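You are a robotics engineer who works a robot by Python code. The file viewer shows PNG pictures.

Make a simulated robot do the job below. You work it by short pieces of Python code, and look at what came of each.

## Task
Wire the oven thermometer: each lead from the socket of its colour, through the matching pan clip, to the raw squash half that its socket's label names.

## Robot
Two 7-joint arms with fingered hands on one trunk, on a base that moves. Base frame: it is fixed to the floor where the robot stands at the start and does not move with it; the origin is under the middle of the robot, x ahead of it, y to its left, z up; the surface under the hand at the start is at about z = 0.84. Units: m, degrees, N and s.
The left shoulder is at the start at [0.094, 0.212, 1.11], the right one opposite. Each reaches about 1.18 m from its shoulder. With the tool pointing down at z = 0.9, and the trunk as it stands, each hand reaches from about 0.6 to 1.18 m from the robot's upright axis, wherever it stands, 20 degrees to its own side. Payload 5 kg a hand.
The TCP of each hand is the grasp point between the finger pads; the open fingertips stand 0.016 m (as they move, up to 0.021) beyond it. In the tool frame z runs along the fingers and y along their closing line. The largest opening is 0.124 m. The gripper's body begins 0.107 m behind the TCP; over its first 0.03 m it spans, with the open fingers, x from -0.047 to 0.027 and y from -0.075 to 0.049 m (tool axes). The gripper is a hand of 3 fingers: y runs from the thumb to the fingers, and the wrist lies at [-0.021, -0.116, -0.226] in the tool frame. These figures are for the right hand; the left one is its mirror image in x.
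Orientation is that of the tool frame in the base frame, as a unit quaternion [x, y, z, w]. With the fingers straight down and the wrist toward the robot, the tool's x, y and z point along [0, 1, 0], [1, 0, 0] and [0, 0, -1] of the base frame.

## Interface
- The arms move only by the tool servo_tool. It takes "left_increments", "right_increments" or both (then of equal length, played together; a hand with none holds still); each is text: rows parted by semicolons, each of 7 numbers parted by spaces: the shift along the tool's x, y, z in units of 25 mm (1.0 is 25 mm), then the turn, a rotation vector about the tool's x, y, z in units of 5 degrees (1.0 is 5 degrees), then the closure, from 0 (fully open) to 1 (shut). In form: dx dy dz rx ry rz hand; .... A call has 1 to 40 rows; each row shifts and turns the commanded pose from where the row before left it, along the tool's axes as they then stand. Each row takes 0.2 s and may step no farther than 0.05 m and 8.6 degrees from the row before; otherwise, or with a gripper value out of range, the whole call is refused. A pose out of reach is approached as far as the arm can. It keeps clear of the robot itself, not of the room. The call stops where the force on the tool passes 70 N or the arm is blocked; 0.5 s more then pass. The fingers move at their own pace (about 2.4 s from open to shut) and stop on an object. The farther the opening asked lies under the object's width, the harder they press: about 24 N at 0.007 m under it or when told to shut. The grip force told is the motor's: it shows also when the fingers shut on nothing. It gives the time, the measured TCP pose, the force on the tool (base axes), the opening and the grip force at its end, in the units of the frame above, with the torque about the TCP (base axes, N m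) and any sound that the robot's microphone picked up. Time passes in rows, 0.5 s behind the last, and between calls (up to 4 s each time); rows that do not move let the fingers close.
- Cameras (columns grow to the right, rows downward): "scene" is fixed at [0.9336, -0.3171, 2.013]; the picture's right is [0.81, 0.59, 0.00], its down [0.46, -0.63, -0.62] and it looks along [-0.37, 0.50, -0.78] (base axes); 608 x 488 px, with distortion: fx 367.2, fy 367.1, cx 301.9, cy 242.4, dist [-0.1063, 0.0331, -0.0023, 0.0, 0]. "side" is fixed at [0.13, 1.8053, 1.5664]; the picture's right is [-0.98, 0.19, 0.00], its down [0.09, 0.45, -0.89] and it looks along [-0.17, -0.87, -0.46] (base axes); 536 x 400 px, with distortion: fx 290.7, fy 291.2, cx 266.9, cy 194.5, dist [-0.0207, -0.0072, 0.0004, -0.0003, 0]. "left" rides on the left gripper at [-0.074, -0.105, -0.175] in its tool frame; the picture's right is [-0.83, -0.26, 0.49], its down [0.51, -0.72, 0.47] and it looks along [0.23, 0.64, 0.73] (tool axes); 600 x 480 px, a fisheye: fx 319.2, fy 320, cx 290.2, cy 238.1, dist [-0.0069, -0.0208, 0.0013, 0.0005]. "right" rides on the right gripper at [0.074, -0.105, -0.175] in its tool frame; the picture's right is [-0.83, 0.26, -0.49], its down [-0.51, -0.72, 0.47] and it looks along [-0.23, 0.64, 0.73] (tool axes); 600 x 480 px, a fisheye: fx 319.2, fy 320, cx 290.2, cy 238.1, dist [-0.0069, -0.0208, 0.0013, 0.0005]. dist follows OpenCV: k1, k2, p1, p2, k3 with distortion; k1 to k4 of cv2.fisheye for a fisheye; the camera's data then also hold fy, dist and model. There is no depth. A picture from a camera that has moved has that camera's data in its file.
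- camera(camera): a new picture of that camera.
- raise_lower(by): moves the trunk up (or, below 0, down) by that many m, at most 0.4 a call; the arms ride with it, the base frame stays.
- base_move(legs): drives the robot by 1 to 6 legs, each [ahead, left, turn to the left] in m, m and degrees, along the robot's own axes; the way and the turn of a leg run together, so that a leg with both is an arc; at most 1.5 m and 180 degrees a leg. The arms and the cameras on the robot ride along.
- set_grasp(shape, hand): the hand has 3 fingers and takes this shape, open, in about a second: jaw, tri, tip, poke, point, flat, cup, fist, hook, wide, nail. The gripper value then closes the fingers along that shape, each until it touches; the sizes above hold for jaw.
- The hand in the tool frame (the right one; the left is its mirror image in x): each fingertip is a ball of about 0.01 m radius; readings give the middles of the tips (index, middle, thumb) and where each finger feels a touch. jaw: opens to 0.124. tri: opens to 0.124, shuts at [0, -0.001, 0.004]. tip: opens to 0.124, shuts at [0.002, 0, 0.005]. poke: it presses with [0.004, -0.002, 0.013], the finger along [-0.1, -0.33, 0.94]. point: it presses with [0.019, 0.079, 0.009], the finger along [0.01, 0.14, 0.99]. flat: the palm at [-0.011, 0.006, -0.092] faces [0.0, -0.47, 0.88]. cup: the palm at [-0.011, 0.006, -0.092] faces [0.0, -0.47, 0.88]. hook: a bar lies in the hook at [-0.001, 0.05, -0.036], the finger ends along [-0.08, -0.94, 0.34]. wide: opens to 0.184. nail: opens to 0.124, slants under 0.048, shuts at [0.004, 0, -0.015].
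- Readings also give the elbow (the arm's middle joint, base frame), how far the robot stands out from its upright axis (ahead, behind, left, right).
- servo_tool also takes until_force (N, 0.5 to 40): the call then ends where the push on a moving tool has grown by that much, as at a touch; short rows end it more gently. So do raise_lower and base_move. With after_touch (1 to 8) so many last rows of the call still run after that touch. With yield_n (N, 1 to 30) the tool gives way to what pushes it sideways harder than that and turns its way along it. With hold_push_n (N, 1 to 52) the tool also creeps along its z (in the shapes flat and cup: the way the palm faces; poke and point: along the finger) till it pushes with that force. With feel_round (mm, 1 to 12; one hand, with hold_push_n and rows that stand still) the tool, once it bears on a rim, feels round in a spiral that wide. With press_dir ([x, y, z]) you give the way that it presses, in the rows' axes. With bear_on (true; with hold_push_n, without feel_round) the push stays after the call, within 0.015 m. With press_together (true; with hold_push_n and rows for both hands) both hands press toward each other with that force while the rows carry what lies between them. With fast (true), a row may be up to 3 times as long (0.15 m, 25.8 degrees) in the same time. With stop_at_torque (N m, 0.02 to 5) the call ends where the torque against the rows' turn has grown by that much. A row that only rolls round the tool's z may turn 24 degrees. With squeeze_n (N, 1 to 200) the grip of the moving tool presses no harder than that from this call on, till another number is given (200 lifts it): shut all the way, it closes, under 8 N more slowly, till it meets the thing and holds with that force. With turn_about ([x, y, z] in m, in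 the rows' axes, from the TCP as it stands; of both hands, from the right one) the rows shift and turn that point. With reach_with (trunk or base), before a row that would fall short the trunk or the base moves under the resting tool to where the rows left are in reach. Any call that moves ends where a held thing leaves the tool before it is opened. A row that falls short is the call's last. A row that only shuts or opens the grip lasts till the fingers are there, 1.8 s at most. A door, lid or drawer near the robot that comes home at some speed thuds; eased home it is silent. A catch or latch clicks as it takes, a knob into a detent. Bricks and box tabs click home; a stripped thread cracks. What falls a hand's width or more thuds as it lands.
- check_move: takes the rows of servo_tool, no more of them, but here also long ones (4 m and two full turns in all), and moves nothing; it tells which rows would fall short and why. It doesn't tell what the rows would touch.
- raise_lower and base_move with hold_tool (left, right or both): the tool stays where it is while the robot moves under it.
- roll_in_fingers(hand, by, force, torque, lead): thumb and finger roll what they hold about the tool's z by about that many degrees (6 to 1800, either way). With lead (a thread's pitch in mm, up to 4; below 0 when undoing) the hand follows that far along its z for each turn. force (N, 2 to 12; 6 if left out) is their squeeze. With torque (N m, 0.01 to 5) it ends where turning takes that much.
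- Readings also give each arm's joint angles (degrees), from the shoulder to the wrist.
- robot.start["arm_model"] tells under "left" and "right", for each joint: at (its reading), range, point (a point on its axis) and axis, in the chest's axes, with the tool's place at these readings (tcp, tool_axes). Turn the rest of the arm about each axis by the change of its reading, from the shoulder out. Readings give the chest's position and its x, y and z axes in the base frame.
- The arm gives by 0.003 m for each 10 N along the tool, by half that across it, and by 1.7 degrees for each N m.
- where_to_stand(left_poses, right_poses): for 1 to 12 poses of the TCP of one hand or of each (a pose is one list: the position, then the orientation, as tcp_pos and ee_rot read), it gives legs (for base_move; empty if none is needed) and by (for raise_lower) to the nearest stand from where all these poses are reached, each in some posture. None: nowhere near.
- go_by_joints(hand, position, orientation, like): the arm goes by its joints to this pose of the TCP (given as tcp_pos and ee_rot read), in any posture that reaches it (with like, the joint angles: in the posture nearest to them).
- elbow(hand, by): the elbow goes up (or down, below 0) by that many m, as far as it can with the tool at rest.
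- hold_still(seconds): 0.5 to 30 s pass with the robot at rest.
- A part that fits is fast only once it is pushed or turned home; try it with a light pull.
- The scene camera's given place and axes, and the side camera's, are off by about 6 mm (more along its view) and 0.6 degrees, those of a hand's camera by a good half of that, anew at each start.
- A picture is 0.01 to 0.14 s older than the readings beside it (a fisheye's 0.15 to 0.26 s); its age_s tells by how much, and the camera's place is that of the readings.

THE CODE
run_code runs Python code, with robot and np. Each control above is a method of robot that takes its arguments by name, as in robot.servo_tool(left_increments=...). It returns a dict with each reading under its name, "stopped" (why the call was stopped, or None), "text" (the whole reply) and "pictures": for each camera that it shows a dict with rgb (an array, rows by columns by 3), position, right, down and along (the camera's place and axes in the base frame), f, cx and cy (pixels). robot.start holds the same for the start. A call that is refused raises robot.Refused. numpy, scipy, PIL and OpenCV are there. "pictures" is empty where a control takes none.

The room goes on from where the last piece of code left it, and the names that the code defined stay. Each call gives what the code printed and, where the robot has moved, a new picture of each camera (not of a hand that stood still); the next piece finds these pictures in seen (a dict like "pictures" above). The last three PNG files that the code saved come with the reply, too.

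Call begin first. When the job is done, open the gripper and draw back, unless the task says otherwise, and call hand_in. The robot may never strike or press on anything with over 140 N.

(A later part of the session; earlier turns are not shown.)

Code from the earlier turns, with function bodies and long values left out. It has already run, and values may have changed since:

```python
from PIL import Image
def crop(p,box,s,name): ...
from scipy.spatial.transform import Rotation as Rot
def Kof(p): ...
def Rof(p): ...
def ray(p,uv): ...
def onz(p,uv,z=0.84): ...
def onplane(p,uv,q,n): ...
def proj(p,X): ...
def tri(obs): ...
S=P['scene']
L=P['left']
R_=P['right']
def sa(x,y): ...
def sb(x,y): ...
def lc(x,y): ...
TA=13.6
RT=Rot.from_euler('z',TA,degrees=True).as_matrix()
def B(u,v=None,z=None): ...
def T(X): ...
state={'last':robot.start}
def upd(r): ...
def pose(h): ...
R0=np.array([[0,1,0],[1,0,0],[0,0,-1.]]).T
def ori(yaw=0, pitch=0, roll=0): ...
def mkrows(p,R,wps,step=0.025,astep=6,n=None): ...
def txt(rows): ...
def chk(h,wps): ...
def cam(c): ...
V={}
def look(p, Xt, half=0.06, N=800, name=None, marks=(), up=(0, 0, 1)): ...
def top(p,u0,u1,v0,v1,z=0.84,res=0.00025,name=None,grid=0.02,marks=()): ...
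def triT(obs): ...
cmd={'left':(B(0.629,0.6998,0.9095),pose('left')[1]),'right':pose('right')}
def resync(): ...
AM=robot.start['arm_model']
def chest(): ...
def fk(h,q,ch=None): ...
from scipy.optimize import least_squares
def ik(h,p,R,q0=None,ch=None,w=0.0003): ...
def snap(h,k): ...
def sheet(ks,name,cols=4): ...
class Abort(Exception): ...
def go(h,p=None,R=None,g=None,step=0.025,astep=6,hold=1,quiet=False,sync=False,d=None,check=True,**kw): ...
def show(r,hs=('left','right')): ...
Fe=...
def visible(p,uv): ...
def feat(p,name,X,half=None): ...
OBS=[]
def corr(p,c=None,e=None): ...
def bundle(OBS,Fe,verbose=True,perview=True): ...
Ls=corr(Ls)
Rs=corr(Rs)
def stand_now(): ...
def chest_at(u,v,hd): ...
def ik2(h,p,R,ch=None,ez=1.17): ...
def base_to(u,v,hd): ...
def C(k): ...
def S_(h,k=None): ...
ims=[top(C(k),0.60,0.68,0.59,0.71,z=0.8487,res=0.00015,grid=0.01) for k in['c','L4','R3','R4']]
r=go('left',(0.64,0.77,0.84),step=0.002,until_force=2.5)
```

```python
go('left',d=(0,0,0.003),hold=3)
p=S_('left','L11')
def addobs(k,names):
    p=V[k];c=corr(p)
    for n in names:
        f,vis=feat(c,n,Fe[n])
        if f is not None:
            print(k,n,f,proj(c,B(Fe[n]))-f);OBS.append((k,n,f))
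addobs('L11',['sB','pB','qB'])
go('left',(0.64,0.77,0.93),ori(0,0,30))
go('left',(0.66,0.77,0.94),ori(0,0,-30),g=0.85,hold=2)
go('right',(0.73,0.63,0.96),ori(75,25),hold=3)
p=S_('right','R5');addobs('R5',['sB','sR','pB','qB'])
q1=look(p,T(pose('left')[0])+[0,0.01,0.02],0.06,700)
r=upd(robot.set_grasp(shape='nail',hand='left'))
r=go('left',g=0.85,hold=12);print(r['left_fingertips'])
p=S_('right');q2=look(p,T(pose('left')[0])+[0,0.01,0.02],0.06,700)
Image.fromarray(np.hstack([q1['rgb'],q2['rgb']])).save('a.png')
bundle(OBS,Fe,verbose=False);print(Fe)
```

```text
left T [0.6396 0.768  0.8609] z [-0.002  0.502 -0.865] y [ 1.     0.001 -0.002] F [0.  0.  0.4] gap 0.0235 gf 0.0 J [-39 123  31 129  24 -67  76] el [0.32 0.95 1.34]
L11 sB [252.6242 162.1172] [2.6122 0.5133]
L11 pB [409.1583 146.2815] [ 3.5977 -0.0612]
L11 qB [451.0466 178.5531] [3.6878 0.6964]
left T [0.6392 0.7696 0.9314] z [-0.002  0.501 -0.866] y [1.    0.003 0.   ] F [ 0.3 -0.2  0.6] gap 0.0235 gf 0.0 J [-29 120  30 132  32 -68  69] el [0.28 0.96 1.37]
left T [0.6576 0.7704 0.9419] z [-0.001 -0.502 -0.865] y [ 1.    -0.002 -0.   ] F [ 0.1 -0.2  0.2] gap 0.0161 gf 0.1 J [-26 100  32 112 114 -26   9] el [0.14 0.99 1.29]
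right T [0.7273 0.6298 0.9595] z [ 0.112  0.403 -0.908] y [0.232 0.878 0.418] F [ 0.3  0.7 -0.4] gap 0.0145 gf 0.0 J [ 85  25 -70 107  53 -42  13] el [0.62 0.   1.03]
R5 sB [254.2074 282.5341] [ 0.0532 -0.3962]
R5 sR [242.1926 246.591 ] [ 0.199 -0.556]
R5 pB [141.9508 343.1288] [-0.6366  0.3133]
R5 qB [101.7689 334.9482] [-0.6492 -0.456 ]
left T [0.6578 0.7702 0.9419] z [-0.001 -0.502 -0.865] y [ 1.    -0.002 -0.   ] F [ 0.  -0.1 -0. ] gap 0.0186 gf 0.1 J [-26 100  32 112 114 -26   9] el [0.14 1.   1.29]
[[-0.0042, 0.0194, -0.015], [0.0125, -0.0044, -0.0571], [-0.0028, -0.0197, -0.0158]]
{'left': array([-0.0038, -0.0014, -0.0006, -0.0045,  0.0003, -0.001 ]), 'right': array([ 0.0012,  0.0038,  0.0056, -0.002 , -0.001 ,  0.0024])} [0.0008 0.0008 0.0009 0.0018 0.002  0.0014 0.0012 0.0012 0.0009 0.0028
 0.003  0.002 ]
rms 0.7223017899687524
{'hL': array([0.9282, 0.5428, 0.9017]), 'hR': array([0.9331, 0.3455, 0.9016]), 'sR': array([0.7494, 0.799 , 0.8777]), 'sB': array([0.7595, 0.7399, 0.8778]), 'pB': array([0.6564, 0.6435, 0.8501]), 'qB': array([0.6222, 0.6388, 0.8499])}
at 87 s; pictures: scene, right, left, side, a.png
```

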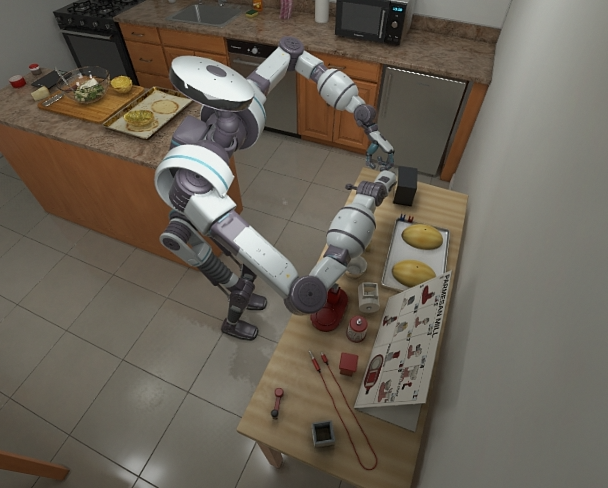

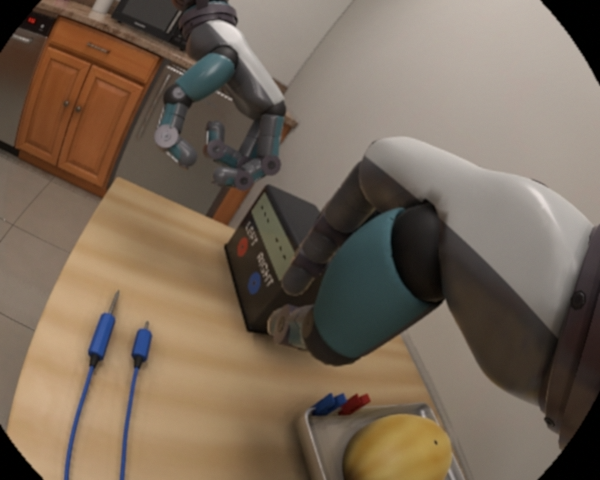

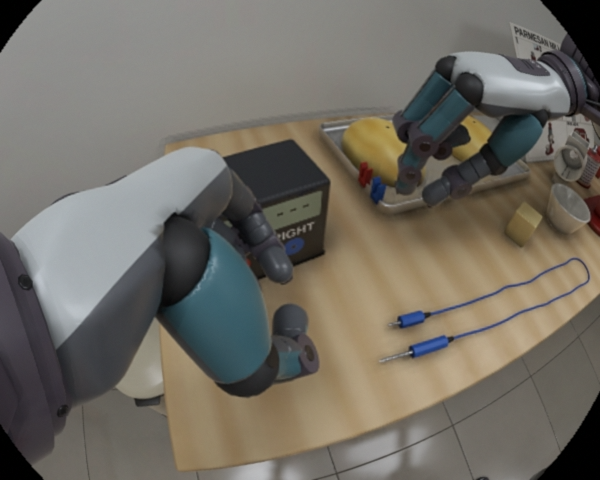

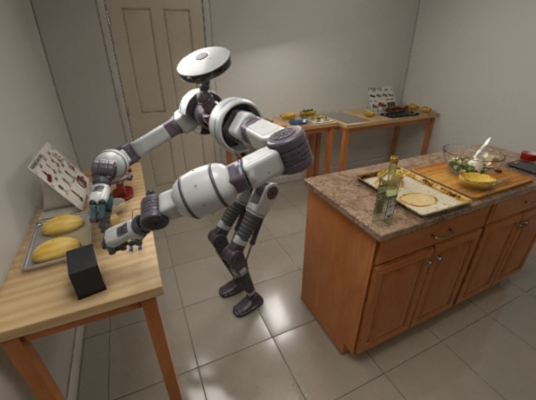

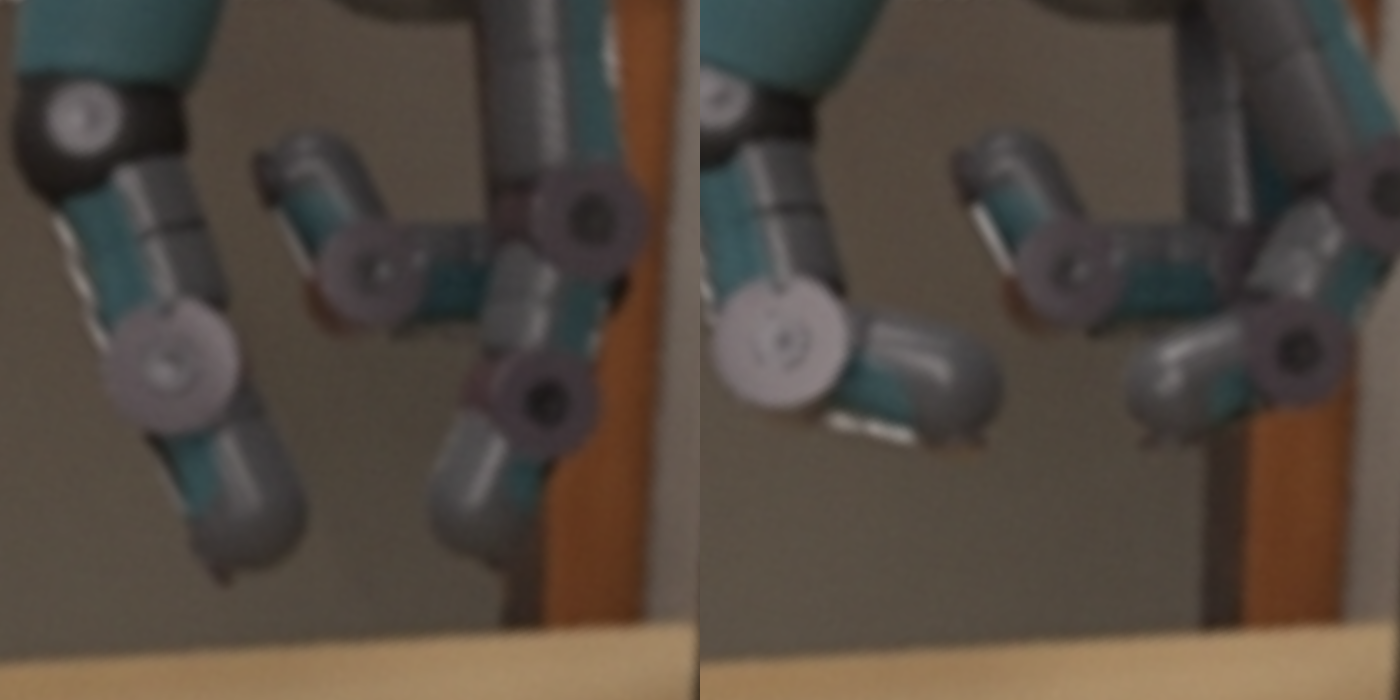

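```python
go('right',(0.86,0.50,1.08),ori(85,0))
r=upd(robot.elbow(hand='right',by=0.08));show(r,('right',));resync()
r=upd(robot.set_grasp(shape='tip',hand='left'))
go('left',(0.657,0.72,0.95),ori(-4,2,0),g=0.85)
def oriT(yaw,tilt,pitch=0):
    # closing axis yaw; tilt about the closing axis (fingers toward tool +x for tilt>0); pitch about the horizontal cross axis
    return RT@Rot.from_euler('z',yaw,degrees=True).as_matrix()@Rot.from_euler('y',-pitch,degrees=True).as_matrix()@Rot.from_euler('x',tilt,degrees=True).as_matrix()@R0
r=go('left',(0.6572,0.6404,0.885),oriT(-4,30,2),g=0.85,hold=4);print(r['left_fingertips'])
pl=S_('left');pr=S_('right')
def tips(h):
    p,R=pose(h);return np.array([T(p+R@np.array(t)) for t in state['last'][h+'_fingertips']])
print(tips('left'))
q1=look(pl,Fe['pB']+[0,0,.01],0.05,700,marks=[Fe['pB']]+list(tips('left')));q2=look(pr,Fe['pB']+[0,0,.01],0.05,700,marks=[Fe['pB']]+list(tips('left')))
Image.fromarray(np.hstack([q1['vis'],q2['vis']])).save('a.png')
```

```text
right T [0.8598 0.5002 1.0798] z [-0.001  0.004 -1.   ] y [0.085 0.996 0.004] F [ 0.8  0.  -0.1] gap 0.0145 gf 0.2 J [107  26 -69  85  92 -70 -19] el [0.67 0.   1.19]
right T [0.8598 0.501  1.0799] z [-0.002 -0.002 -1.   ] y [ 0.085  0.996 -0.002] F [0.3 0.2 0.4] gap 0.0145 gf 0.1 J [118  28 -86  85 103 -60 -20] el [ 0.67 -0.01  1.26]
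left T [0.6587 0.7202 0.9504] z [ 0.032 -0.004 -0.999] y [ 0.997 -0.066  0.033] F [-0.4  0.8 -0.3] gap 0.0229 gf 2.8 J [-22 111  30 127  53 -39  60] el [0.2  0.98 1.35]
left T [0.6591 0.6416 0.8867] z [ 0.063  0.494 -0.867] y [ 0.997 -0.069  0.033] F [-0.1 -0.2  0.3] gap 0.0195 gf 0.0 J [-41 137  39 133  29 -76  85] el [0.42 0.89 1.36]
[[-0.0025, 0.019, 0.0049], [0.0125, -0.0044, -0.0571], [0.0003, -0.02, 0.0026]]
[[0.6783 0.6405 0.8818]
 [0.6517 0.6246 0.9423]
 [0.6394 0.6445 0.8839]]
at 96 s; pictures: scene, right, left, side, a.png
```

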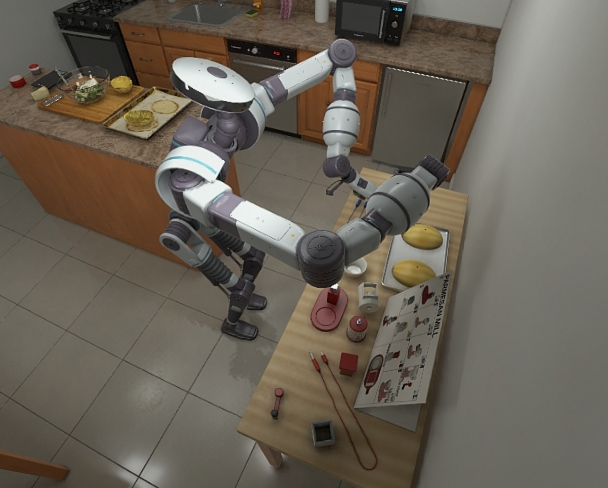

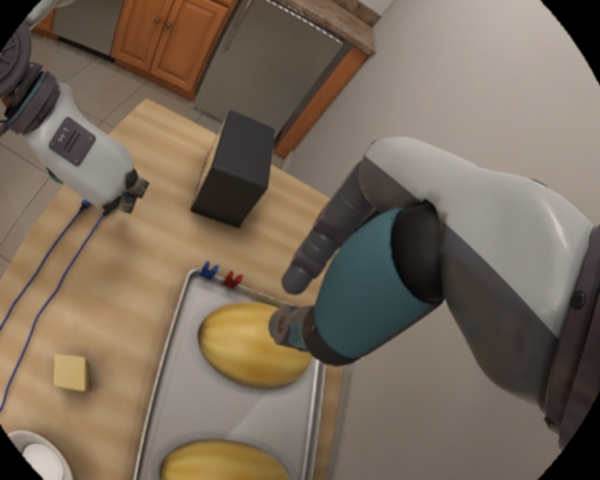

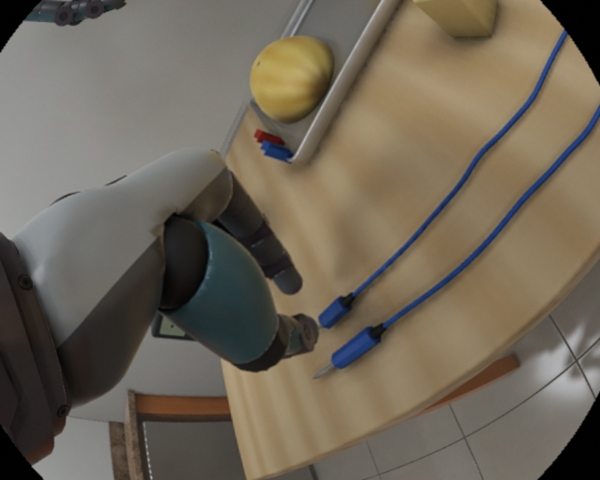

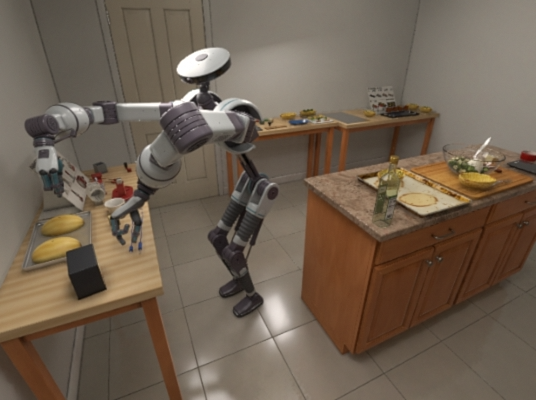

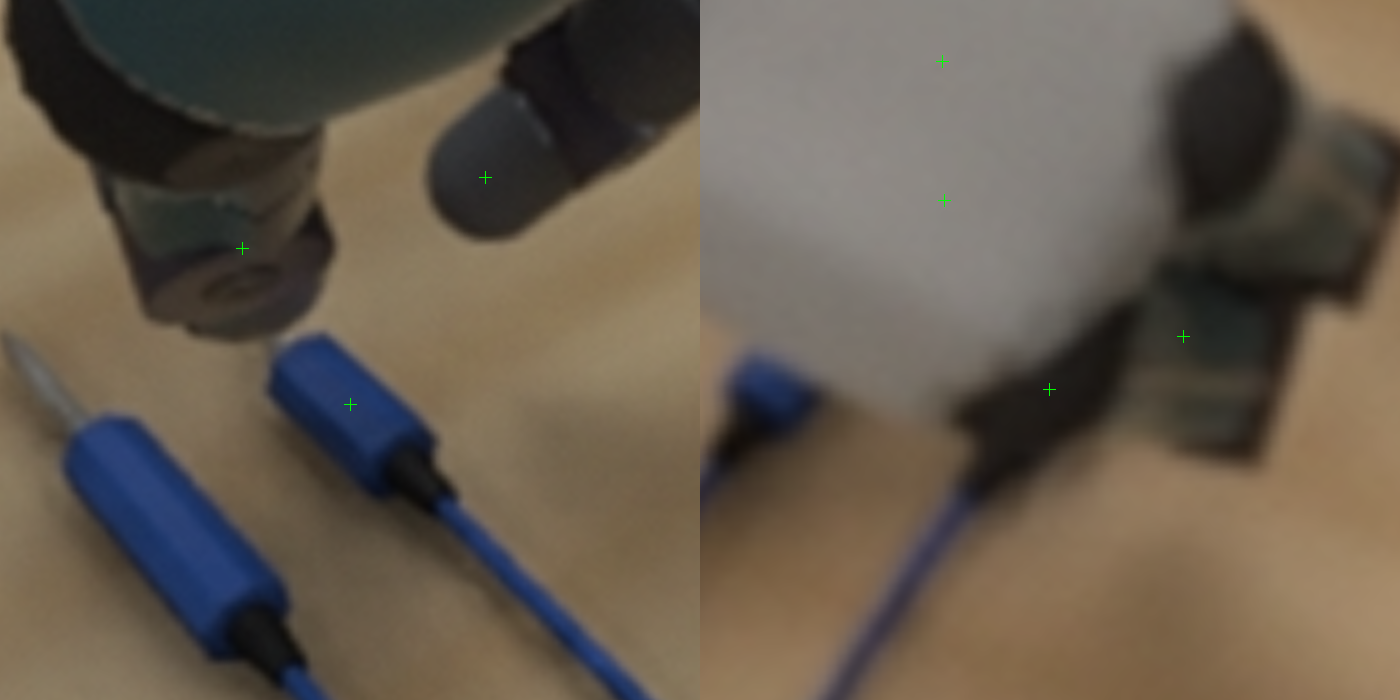

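```python
def fine(h,p,R=None,tol=0.0007,n=3,quiet=False):
    for i in range(n):
        pm,Rm=pose(h);e=B(p)-pm
        dR=np.eye(3) if R is None else R@Rm.T
        if np.linalg.norm(e)<tol and np.degrees(Rot.from_matrix(dR).magnitude())<0.5: break
        go(h,T(cmd[h][0]+e),dR@cmd[h][1],hold=2,quiet=True,step=0.01)
    if not quiet: show(state['last'],(h,))
fine('left',(0.6572,0.6404,0.868),oriT(-4,30,2))
r=go('left',d=(0,0,-0.02),step=0.001,until_force=2.5);print(tips('left'))
pl=S_('left');look(pl,Fe['pB']+[0,0,.005],0.04,700,'a.png',marks=[Fe['pB']]+list(tips('left')));
```

```text
left T [0.6565 0.6414 0.8671] z [ 0.067  0.498 -0.865] y [ 0.997 -0.071  0.036] F [-0.3 -0.6  0.2] gap 0.0195 gf 0.1 J [-46 135  41 132  26 -78  84] el [0.42 0.9  1.33]
   (resync; err 0.0122 0.3)
left T [0.6556 0.64   0.8585] z [ 0.064  0.501 -0.863] y [ 0.997 -0.07   0.034] F [ 0.3 -0.1  2.1] gap 0.0169 gf 0.0 J [-47 136  41 132  26 -78  84] el [0.42 0.89 1.32]
  stopped: stopped in row 12 (left hand): the force on the tool changed by as much as was asked; the commanded pose now lies on the row's line, as far along as the tool got {'left_touch': [None, None, [-0.0047, -0.0239, 0.0163]], 'stopped in row 12 (left hand)': "the force on the tool changed by as much as was asked; the commanded pose now lies on the row's line, as far along as the tool got"} t 101.9
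[[0.6747 0.639  0.8536]
 [0.6481 0.6225 0.9139]
 [0.6359 0.6435 0.8547]]
at 102 s; pictures: scene, left, side, a.png
```

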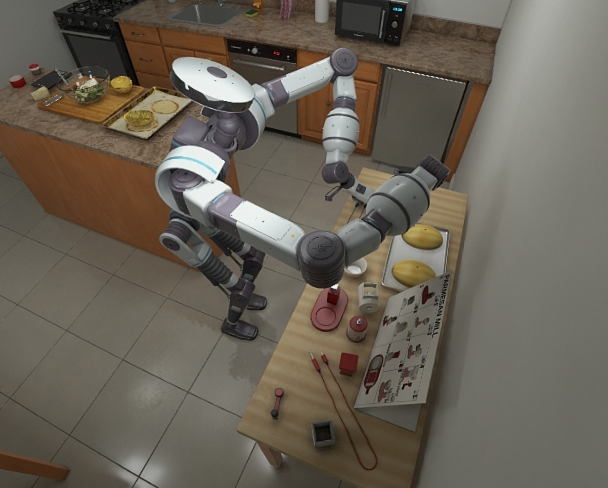

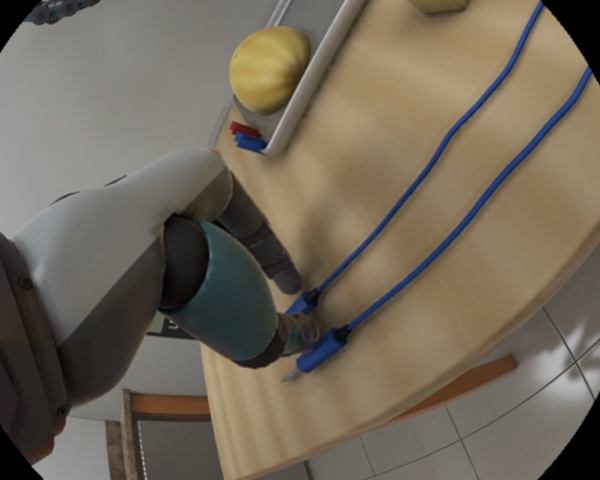

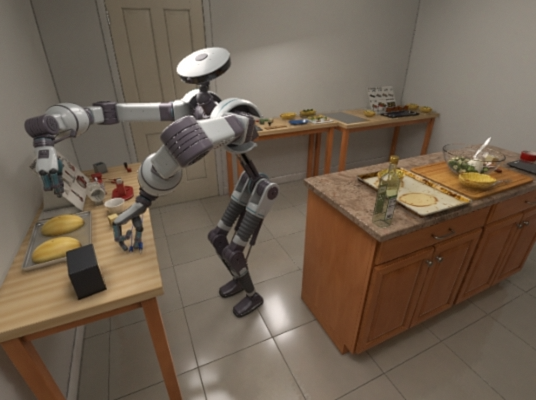

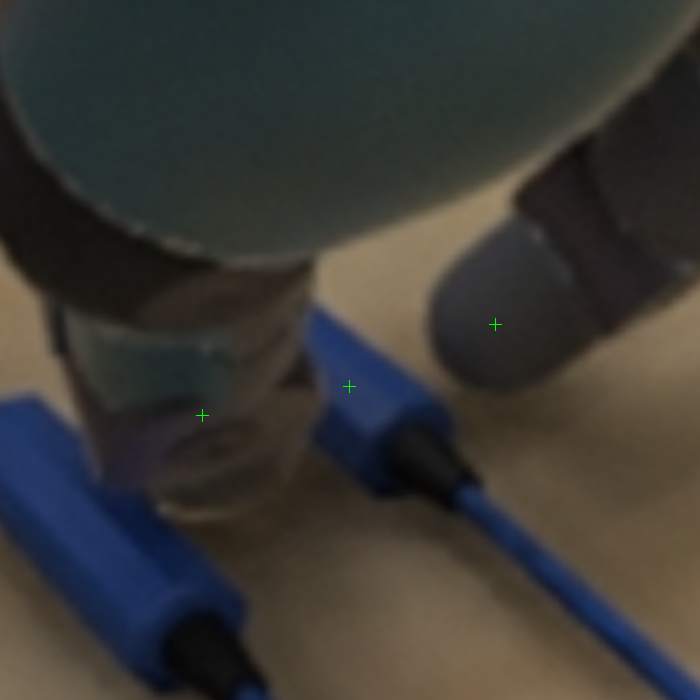

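```python
go('left',d=(0.0008,0,0),hold=1,quiet=True)
r=go('left',g=1.0,hold=6,squeeze_n=10);print(r['left_fingertips'])
pl=S_('left');q1=look(pl,T(pose('left')[0]),0.04,600)
r=go('left',d=(0,0,0.02),step=0.004,hold=3);print(r['left_fingertips'])
pl=S_('left');q2=look(pl,T(pose('left')[0]),0.04,600)
Image.fromarray(np.hstack([q1['vis'],q2['vis']])).save('a.png')
```

```text
left T [0.6578 0.641  0.8584] z [ 0.067  0.499 -0.864] y [ 0.997 -0.069  0.038] F [ 0.1 -0.1  1.6] gap 0.0036 gf 4.9 J [-47 136  41 132  26 -78  84] el [0.42 0.89 1.33]
  stopped: None {'left_touch': [[-0.005, 0.0077, 0.0106], None, [-0.0019, -0.0072, 0.0088]]} t 104.5
[[-0.0026, 0.0132, 0.0055], [0.012, -0.0039, -0.0653], [-0.0006, -0.0139, 0.0038]]
   (resync; err 0.0016 0.4)
left T [0.6567 0.64   0.8769] z [ 0.067  0.497 -0.865] y [ 0.997 -0.07   0.038] F [-0.2 -0.1 -0.1] gap 0.0 gf 9.8 J [-45 135  42 133  28 -78  83] el [0.41 0.9  1.33]
  stopped: stopped in row 7 (left hand): the held thing left the tool; the commanded pose is now the measured one {'stopped in row 7 (left hand)': 'the held thing left the tool; the commanded pose is now the measured one'} t 106.2
Traceback (most recent call last):
  File "code21", line 5, in <module>
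    r=go('left',d=(0,0,0.02),step=0.004,hold=3);print(r['left_fingertips'])
  File "code12", line 25, in go
    if short or (r['stopped'] and not any(k in kw for k in('until_force','hold_push_n'))): raise Abort('stopped/short')
                                                                                           ^^^^^^^^^^^^^^^^^^^^^^^^^^^^
Abort: stopped/short
at 106 s; pictures: scene, left, side
```

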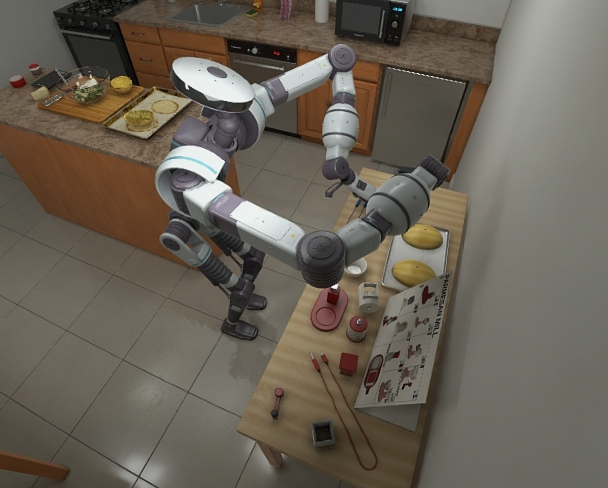

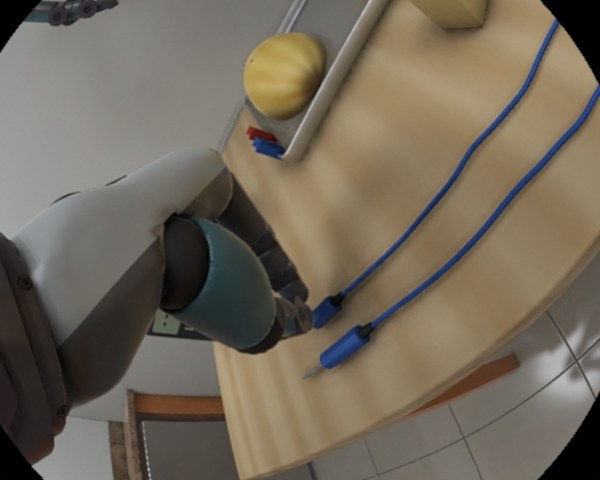

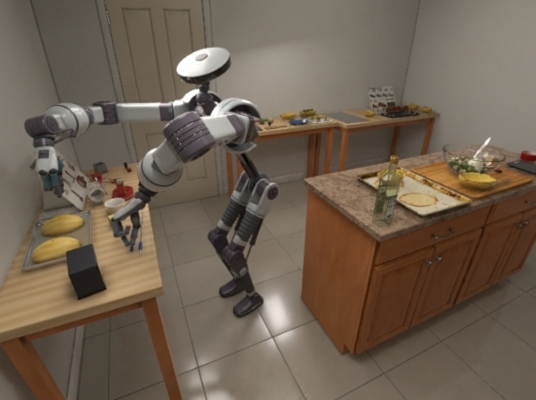

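```python
r=go('left',g=0.7,hold=6,squeeze_n=200)
pl=S_('left')
for n in('pB','qB'):
    f,_=feat(pl,n,Fe[n]);print(n,T(onz(pl,f,0.8485)))
t=tips('left');print(t)
tgt=T(pose('left')[0])+np.array([0.6385,0.640,0.872])-t[2]
fine('left',tgt);print(tips('left'))
r=go('left',d=(0,0,-0.0155),step=0.002,until_force=2.5);print(tips('left'))
if not r['stopped']:
    r=go('left',d=(0.05,0,0),step=0.003,until_force=4);print(tips('left'))
    go('left',d=(-0.004,0,0.002),quiet=True);go('left',d=(0,0,0.04),hold=3)
pl=S_('left');top(pl,0.58,0.76,0.52,0.72,z=0.8485,res=0.0002,grid=0.01,name='a.png');
```

```text
left T [0.6567 0.6399 0.8768] z [ 0.067  0.497 -0.865] y [ 0.997 -0.07   0.038] F [-0.   0.1  0. ] gap 0.0358 gf 0.0 J [-45 135  42 133  28 -78  83] el [0.41 0.9  1.33]
pB [0.6552 0.6469 0.8485]
qB [0.6218 0.6416 0.8485]
[[0.6856 0.6391 0.8734]
 [0.649  0.623  0.9324]
 [0.6276 0.6447 0.8715]]
left T [0.668  0.636  0.8773] z [ 0.068  0.499 -0.864] y [ 0.997 -0.071  0.037] F [ 0.3  0.1 -0.1] gap 0.0358 gf 0.1 J [-45 136  42 132  28 -77  83] el [0.42 0.89 1.33]
[[0.6969 0.6351 0.8739]
 [0.6602 0.6188 0.9329]
 [0.6389 0.6408 0.872 ]]
left T [0.6692 0.6359 0.8601] z [ 0.068  0.499 -0.864] y [ 0.997 -0.071  0.037] F [ 0.1 -0.2  0.6] gap 0.0358 gf 0.1 J [-47 137  42 130  27 -77  84] el [0.43 0.89 1.33]
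  stopped: None {'left_touch': [None, None, [-0.0034, -0.0207, 0.0092]]} t 112.9
[[0.6981 0.635  0.8567]
 [0.6615 0.6187 0.9157]
 [0.6401 0.6407 0.8548]]
left T [0.7156 0.6344 0.8612] z [ 0.066  0.5   -0.864] y [ 0.997 -0.071  0.035] F [-0.9  0.  -0.6] gap 0.0361 gf 0.0 J [-47 140  44 124  30 -73  82] el [0.45 0.87 1.33]
[[0.7446 0.6336 0.8577]
 [0.7081 0.6172 0.9168]
 [0.6866 0.6393 0.856 ]]
left T [0.7135 0.6343 0.9031] z [ 0.068  0.499 -0.864] y [ 0.997 -0.071  0.037] F [-0.3 -0.   0.4] gap 0.0359 gf 0.1 J [-43 138  44 127  34 -74  79] el [0.43 0.88 1.36]
at 119 s; pictures: scene, left, side, a.png
```

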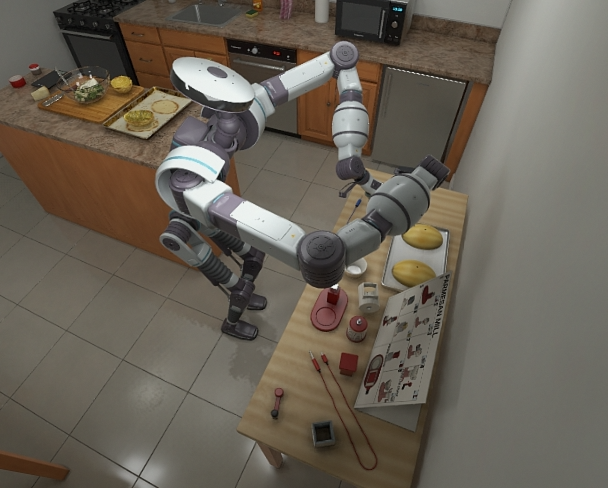

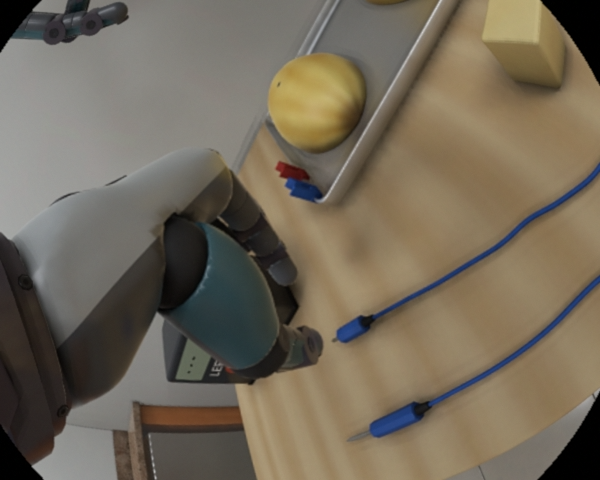

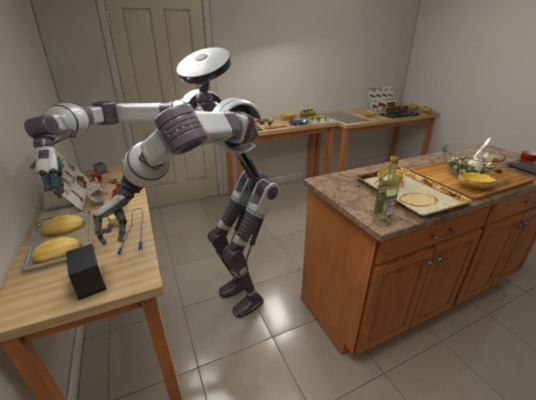

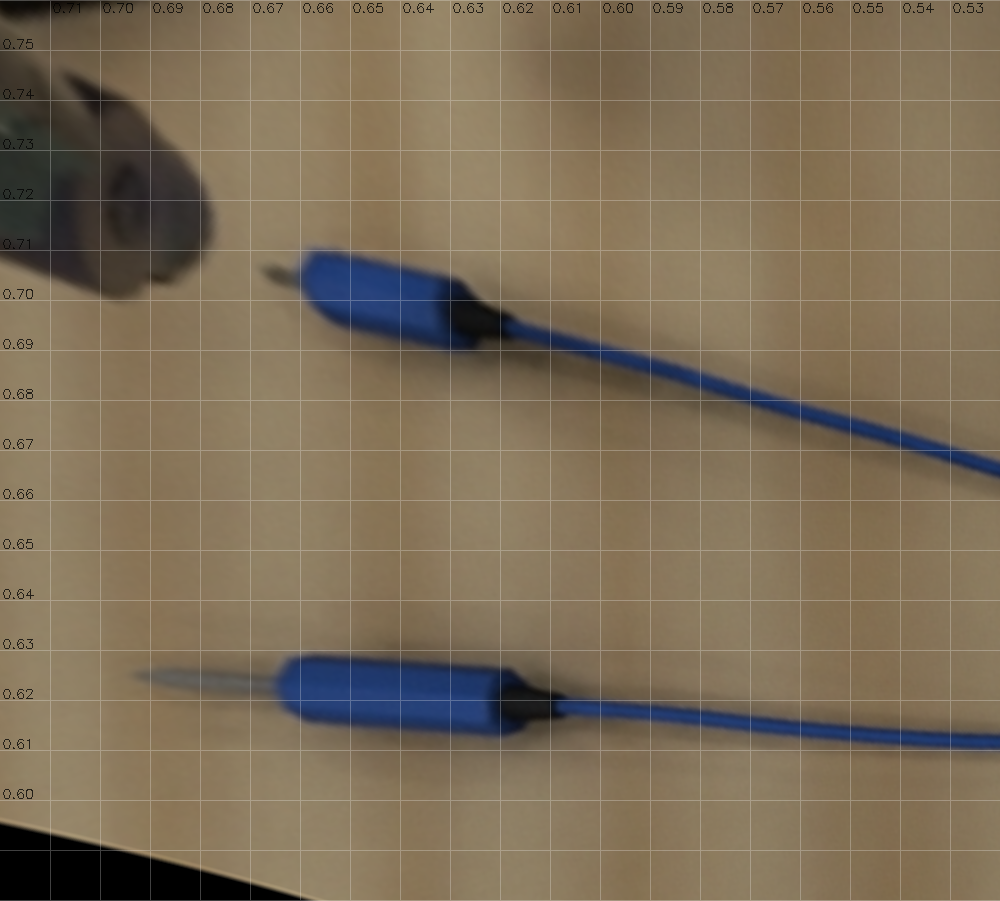

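```python
p1=pl
go('left',(0.69,0.67,0.96),oriT(-13,0,0),hold=3)
p2=S_('left')
r=upd(robot.set_grasp(shape='nail',hand='left'))
r=go('left',g=0.8,hold=12);print(r['left_fingertips'])
def locate(ps,n,X):
    obs=[(p,feat(p,n,X)[0]) for p in ps]
    for p,f in obs: print('  on z',T(onz(p,f,0.8478)))
    return triT(obs)
print(locate([p1,p2],'pB',np.array([0.70,0.642,0.848])))
top(p2,0.66,0.74,0.58,0.70,z=0.8478,res=0.00015,grid=0.01,name='a.png');
```

```text
left T [0.6902 0.6714 0.9598] z [ 0.  0. -1.] y [ 0.975 -0.224  0.   ] F [-0.1 -0.3  0.6] gap 0.0359 gf 0.0 J [-29 116  40 124  63 -38  49] el [0.26 0.97 1.36]
left T [0.6901 0.6716 0.9598] z [ 0.  0. -1.] y [ 0.975 -0.224  0.   ] F [ 0. -0. -0.] gap 0.0255 gf 0.0 J [-29 116  40 124  63 -38  49] el [0.26 0.97 1.36]
[[-0.0048, 0.0219, -0.0156], [0.013, -0.0041, -0.057], [-0.0036, -0.0238, -0.016]]
  on z [0.7006 0.6435 0.8478]
  on z [0.7005 0.6426 0.8478]
(array([0.7   , 0.6425, 0.8489]), [0.0001, 0.0001])
at 126 s; pictures: scene, left, side, a.png
```

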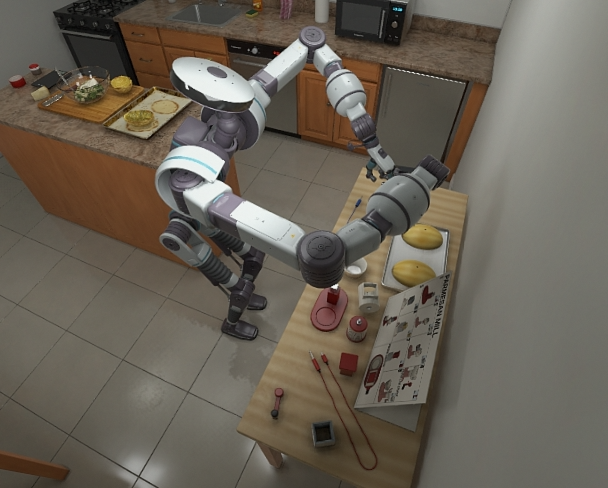

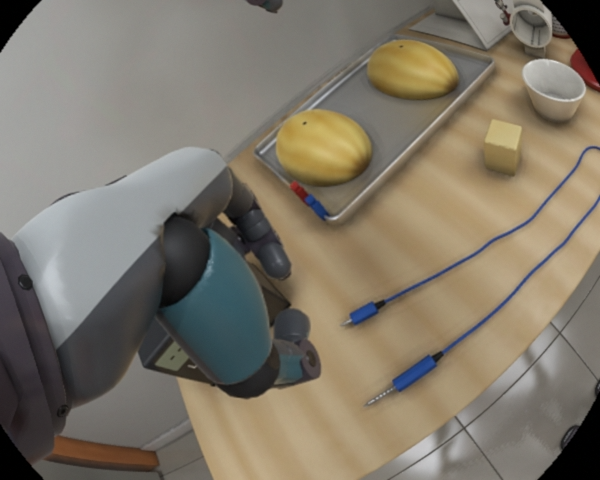

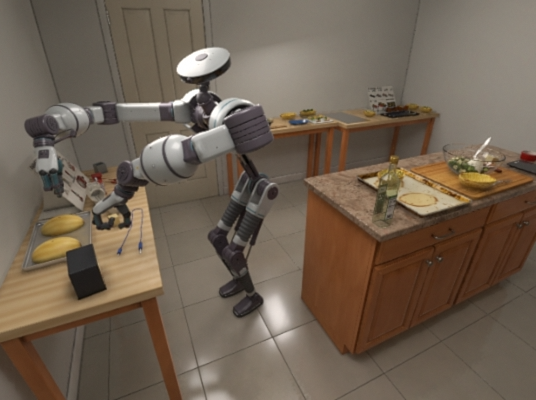

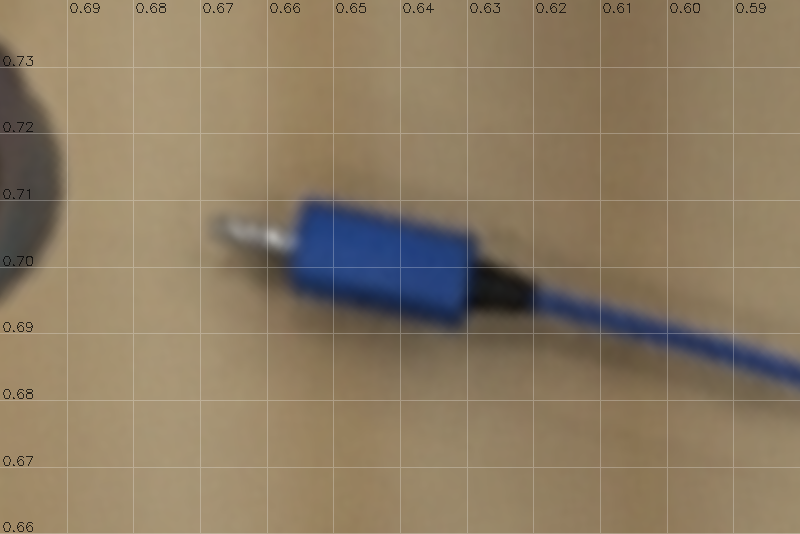

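```python
def mid(h):
    t=np.array(state['last'][h+'_fingertips']);return (t[0]+t[2])/2
def tcp_for(h,X,R,m=None):
    m=mid(h) if m is None else m
    return np.array(X)-T(R@m)
Rg=oriT(-12.5,30,0)
ax=np.array([np.sin(np.radians(12.5)),np.cos(np.radians(12.5)),0])
X=np.array([0.7003,0.6428,0.868])-0.002*ax
go('left',tcp_for('left',X+[0,0,0.04],Rg),Rg)
go('left',tcp_for('left',X,Rg),Rg,hold=2);fine('left',tcp_for('left',X,Rg),Rg);print(tips('left'))
r=go('left',d=(0,0,-0.025),step=0.001,until_force=3);print(tips('left'))
pl=S_('left');q1=look(pl,X-[0,0,.018],0.04,600,marks=list(tips('left')))
dn=list(map(float,pose('left')[1].T@[0,0,-1]))
r=go('left',g=1.0,hold=12,squeeze_n=5,hold_push_n=3,press_dir=dn);print(r['left_fingertips'],tips('left'))
pl=S_('left');q2=look(pl,X-[0,0,.018],0.04,600,marks=list(tips('left')))
Image.fromarray(np.hstack([q1['vis'],q2['vis']])).save('a.png')
```

```text
left T [0.7011 0.6518 0.8959] z [ 0.106  0.487 -0.867] y [ 0.977 -0.215 -0.002] F [ 0.5 -0.   0.3] gap 0.0255 gf 0.1 J [-42 133  42 128  30 -66  71] el [0.39 0.91 1.35]
left T [0.7028 0.6532 0.8559] z [ 0.106  0.487 -0.867] y [ 0.976 -0.216 -0.002] F [ 0.2  0.1 -0. ] gap 0.0255 gf 0.1 J [-47 134  42 126  25 -66  74] el [0.41 0.9  1.33]
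left T [0.7017 0.6535 0.8557] z [ 0.108  0.484 -0.868] y [ 0.976 -0.217  0.001] F [-0.1  0.2  0.1] gap 0.0255 gf 0.0 J [-47 134  42 126  26 -66  74] el [0.41 0.9  1.32]
[[0.7216 0.6363 0.8664]
 [0.694  0.6378 0.9116]
 [0.6761 0.6479 0.8678]]
   (resync; err 0.0092 0.1)
left T [0.7029 0.6532 0.8405] z [ 0.111  0.484 -0.868] y [ 0.976 -0.217  0.003] F [ 0.6 -0.8  1.8] gap 0.025 gf 0.1 J [-49 134  42 125  24 -66  74] el [0.41 0.9  1.32]
  stopped: stopped in row 18 (left hand): the force on the tool changed by as much as was asked; the commanded pose now lies on the row's line, as far along as the tool got {'left_touch': [[-0.0102, 0.017, -0.0037], None, None], 'stopped in row 18 (left hand)': "the force on the tool changed by as much as was asked; the commanded pose now lies on the row's line, as far along as the tool got"} t 135.2
[[0.7224 0.6374 0.8506]
 [0.695  0.6376 0.8964]
 [0.6772 0.6476 0.8525]]
   (resync; err 0.0022 0.2)
left T [0.7023 0.6518 0.8421] z [ 0.108  0.484 -0.868] y [ 0.976 -0.217  0.001] F [0.4 0.2 3.1] gap 0.0061 gf 4.8 J [-48 134  42 125  24 -66  74] el [0.41 0.9  1.32]
  stopped: None {'left_touch': [[-0.0037, 0.0039, -0.007], None, [-0.0016, -0.0094, -0.0105]]} t 138.9
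[[-0.0065, 0.0115, -0.0139], [0.0122, -0.0032, -0.0675], [-0.0024, -0.017, -0.0163]] [[0.7108 0.6371 0.851 ]
 [0.6941 0.6302 0.9068]
 [0.6835 0.6456 0.8551]]
at 139 s; pictures: scene, left, side, a.png
```

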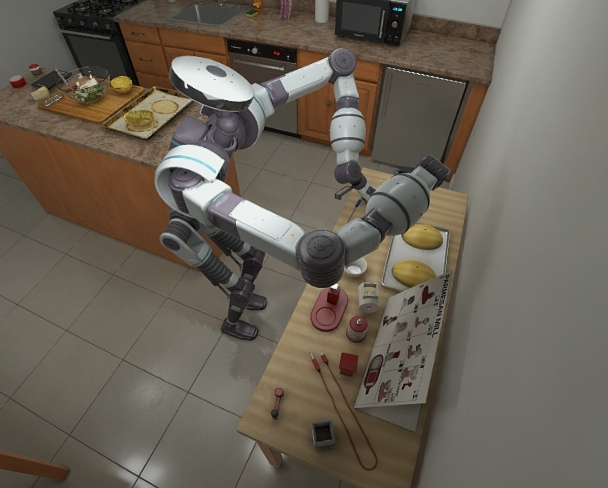

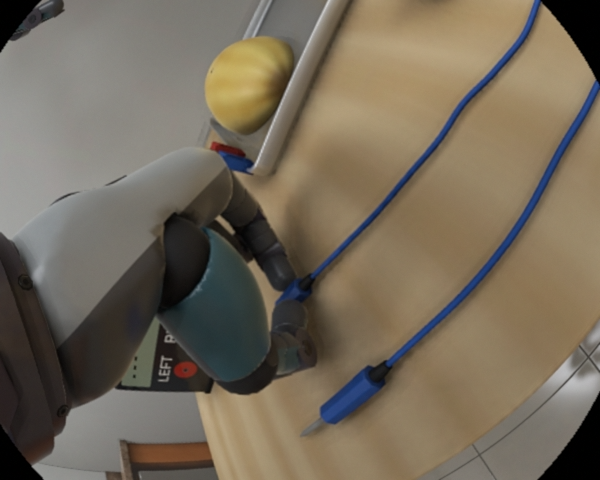

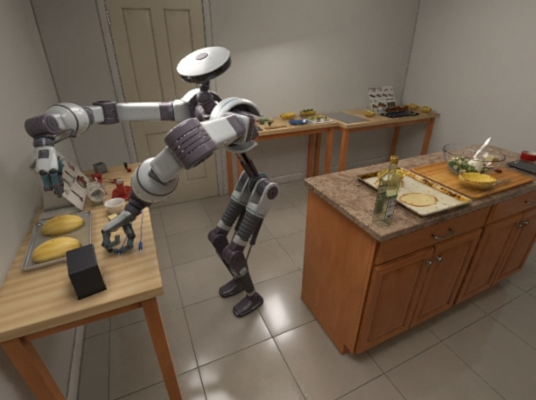

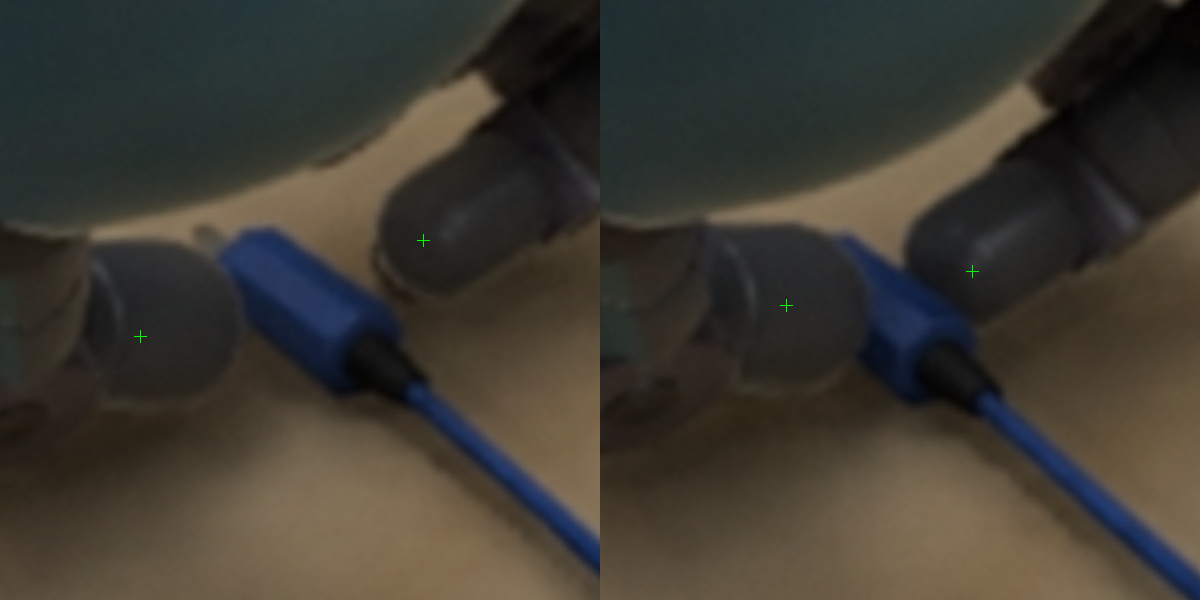

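```python
try:
    r=go('left',d=(0,0,0.012),step=0.003,hold=4)
except Abort as e: print(e)
r=state['last'];print(r['left_fingertips'],tips('left'))
pl=S_('left');q1=look(pl,tips('left')[[0,2]].mean(0),0.035,700,'a.png',marks=list(tips('left')))
```

```text
left T [0.7041 0.6523 0.852 ] z [ 0.108  0.484 -0.868] y [ 0.976 -0.217  0.001] F [ 0.1 -0.2 -0.2] gap 0.006 gf 3.2 J [-47 134  42 126  25 -66  74] el [0.41 0.9  1.32]
  stopped: None {'left_touch': [[-0.0037, 0.0044, -0.0104], None, [-0.0033, -0.0093, -0.0114]]} t 140.6
[[-0.0055, 0.0119, -0.0138], [0.0124, -0.0046, -0.0653], [-0.0024, -0.017, -0.0163]] [[0.7132 0.6384 0.8613]
 [0.6949 0.6322 0.9148]
 [0.6853 0.6461 0.865 ]]
at 141 s; pictures: scene, left, side, a.png
```

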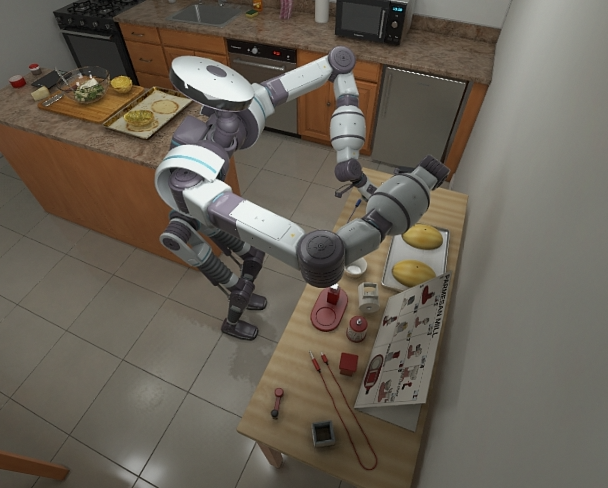

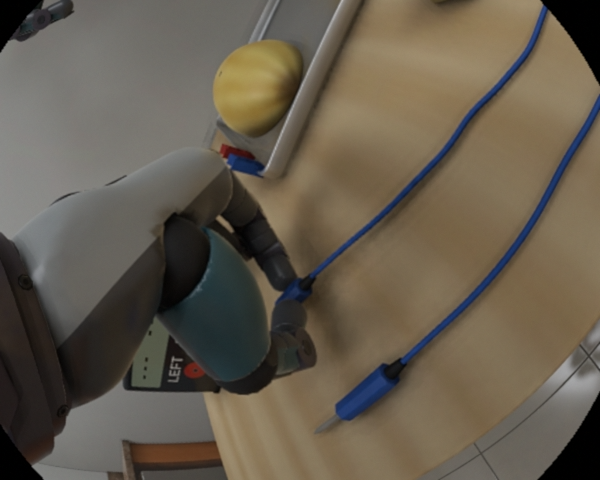

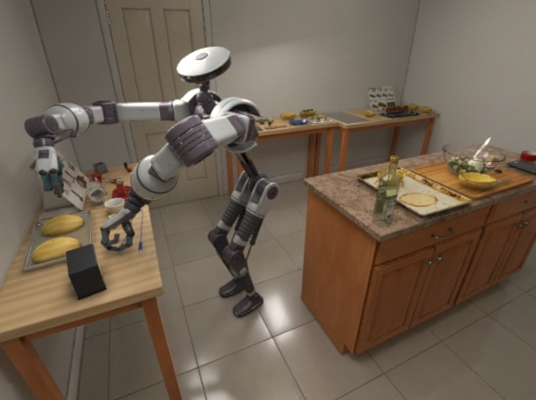

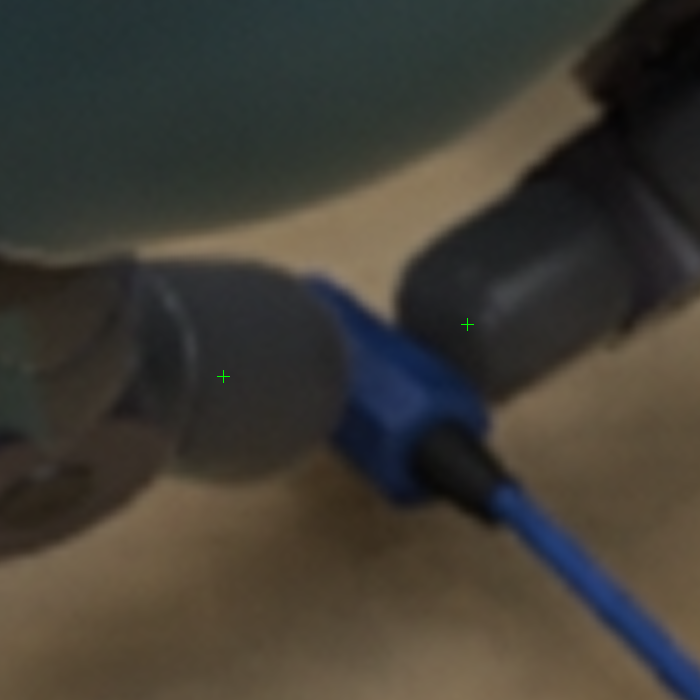

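```python
ims=[]
for s in(9,15,24):
    r=go('left',g=1.0,hold=8,squeeze_n=s);print(r['left_fingertips'])
    pl=S_('left');ims.append(look(pl,[0.699,0.642,0.861],0.03,500)['rgb'])
Image.fromarray(np.hstack(ims)).save('a.png')
```

```text
left T [0.704  0.6523 0.8519] z [ 0.108  0.484 -0.868] y [ 0.976 -0.217  0.001] F [-0.1 -0.  -0.3] gap 0.0065 gf 3.8 J [-47 134  42 126  25 -66  74] el [0.41 0.9  1.32]
  stopped: None {'left_touch': [[-0.0034, 0.004, -0.0088], None, [-0.0046, -0.0092, -0.0107]]} t 142.5
[[-0.0055, 0.0119, -0.0138], [0.0116, -0.0044, -0.0662], [-0.0024, -0.017, -0.0163]]
left T [0.704  0.6523 0.8519] z [ 0.108  0.484 -0.868] y [ 0.976 -0.217  0.001] F [ 0.  -0.1 -0. ] gap 0.0055 gf 7.1 J [-47 134  42 126  25 -66  74] el [0.41 0.9  1.32]
  stopped: None {'left_touch': [[-0.0019, 0.0043, -0.0078], None, [-0.0001, -0.0091, -0.008]]} t 144.4
[[-0.007, 0.011, -0.0147], [0.0128, -0.0031, -0.0707], [-0.0024, -0.017, -0.0163]]
left T [0.704  0.6523 0.8519] z [ 0.108  0.484 -0.868] y [ 0.976 -0.217  0.001] F [-0.1 -0.1 -0.3] gap 0.0054 gf 10.9 J [-47 134  42 126  25 -66  74] el [0.41 0.9  1.32]
  stopped: None {'left_touch': [[-0.0022, 0.0031, -0.0071], None, [-0.0004, -0.0091, -0.0076]]} t 146.3
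[[-0.007, 0.011, -0.0147], [0.0128, -0.0031, -0.0707], [-0.0024, -0.017, -0.0163]]
at 146 s; pictures: scene, side, a.png
```

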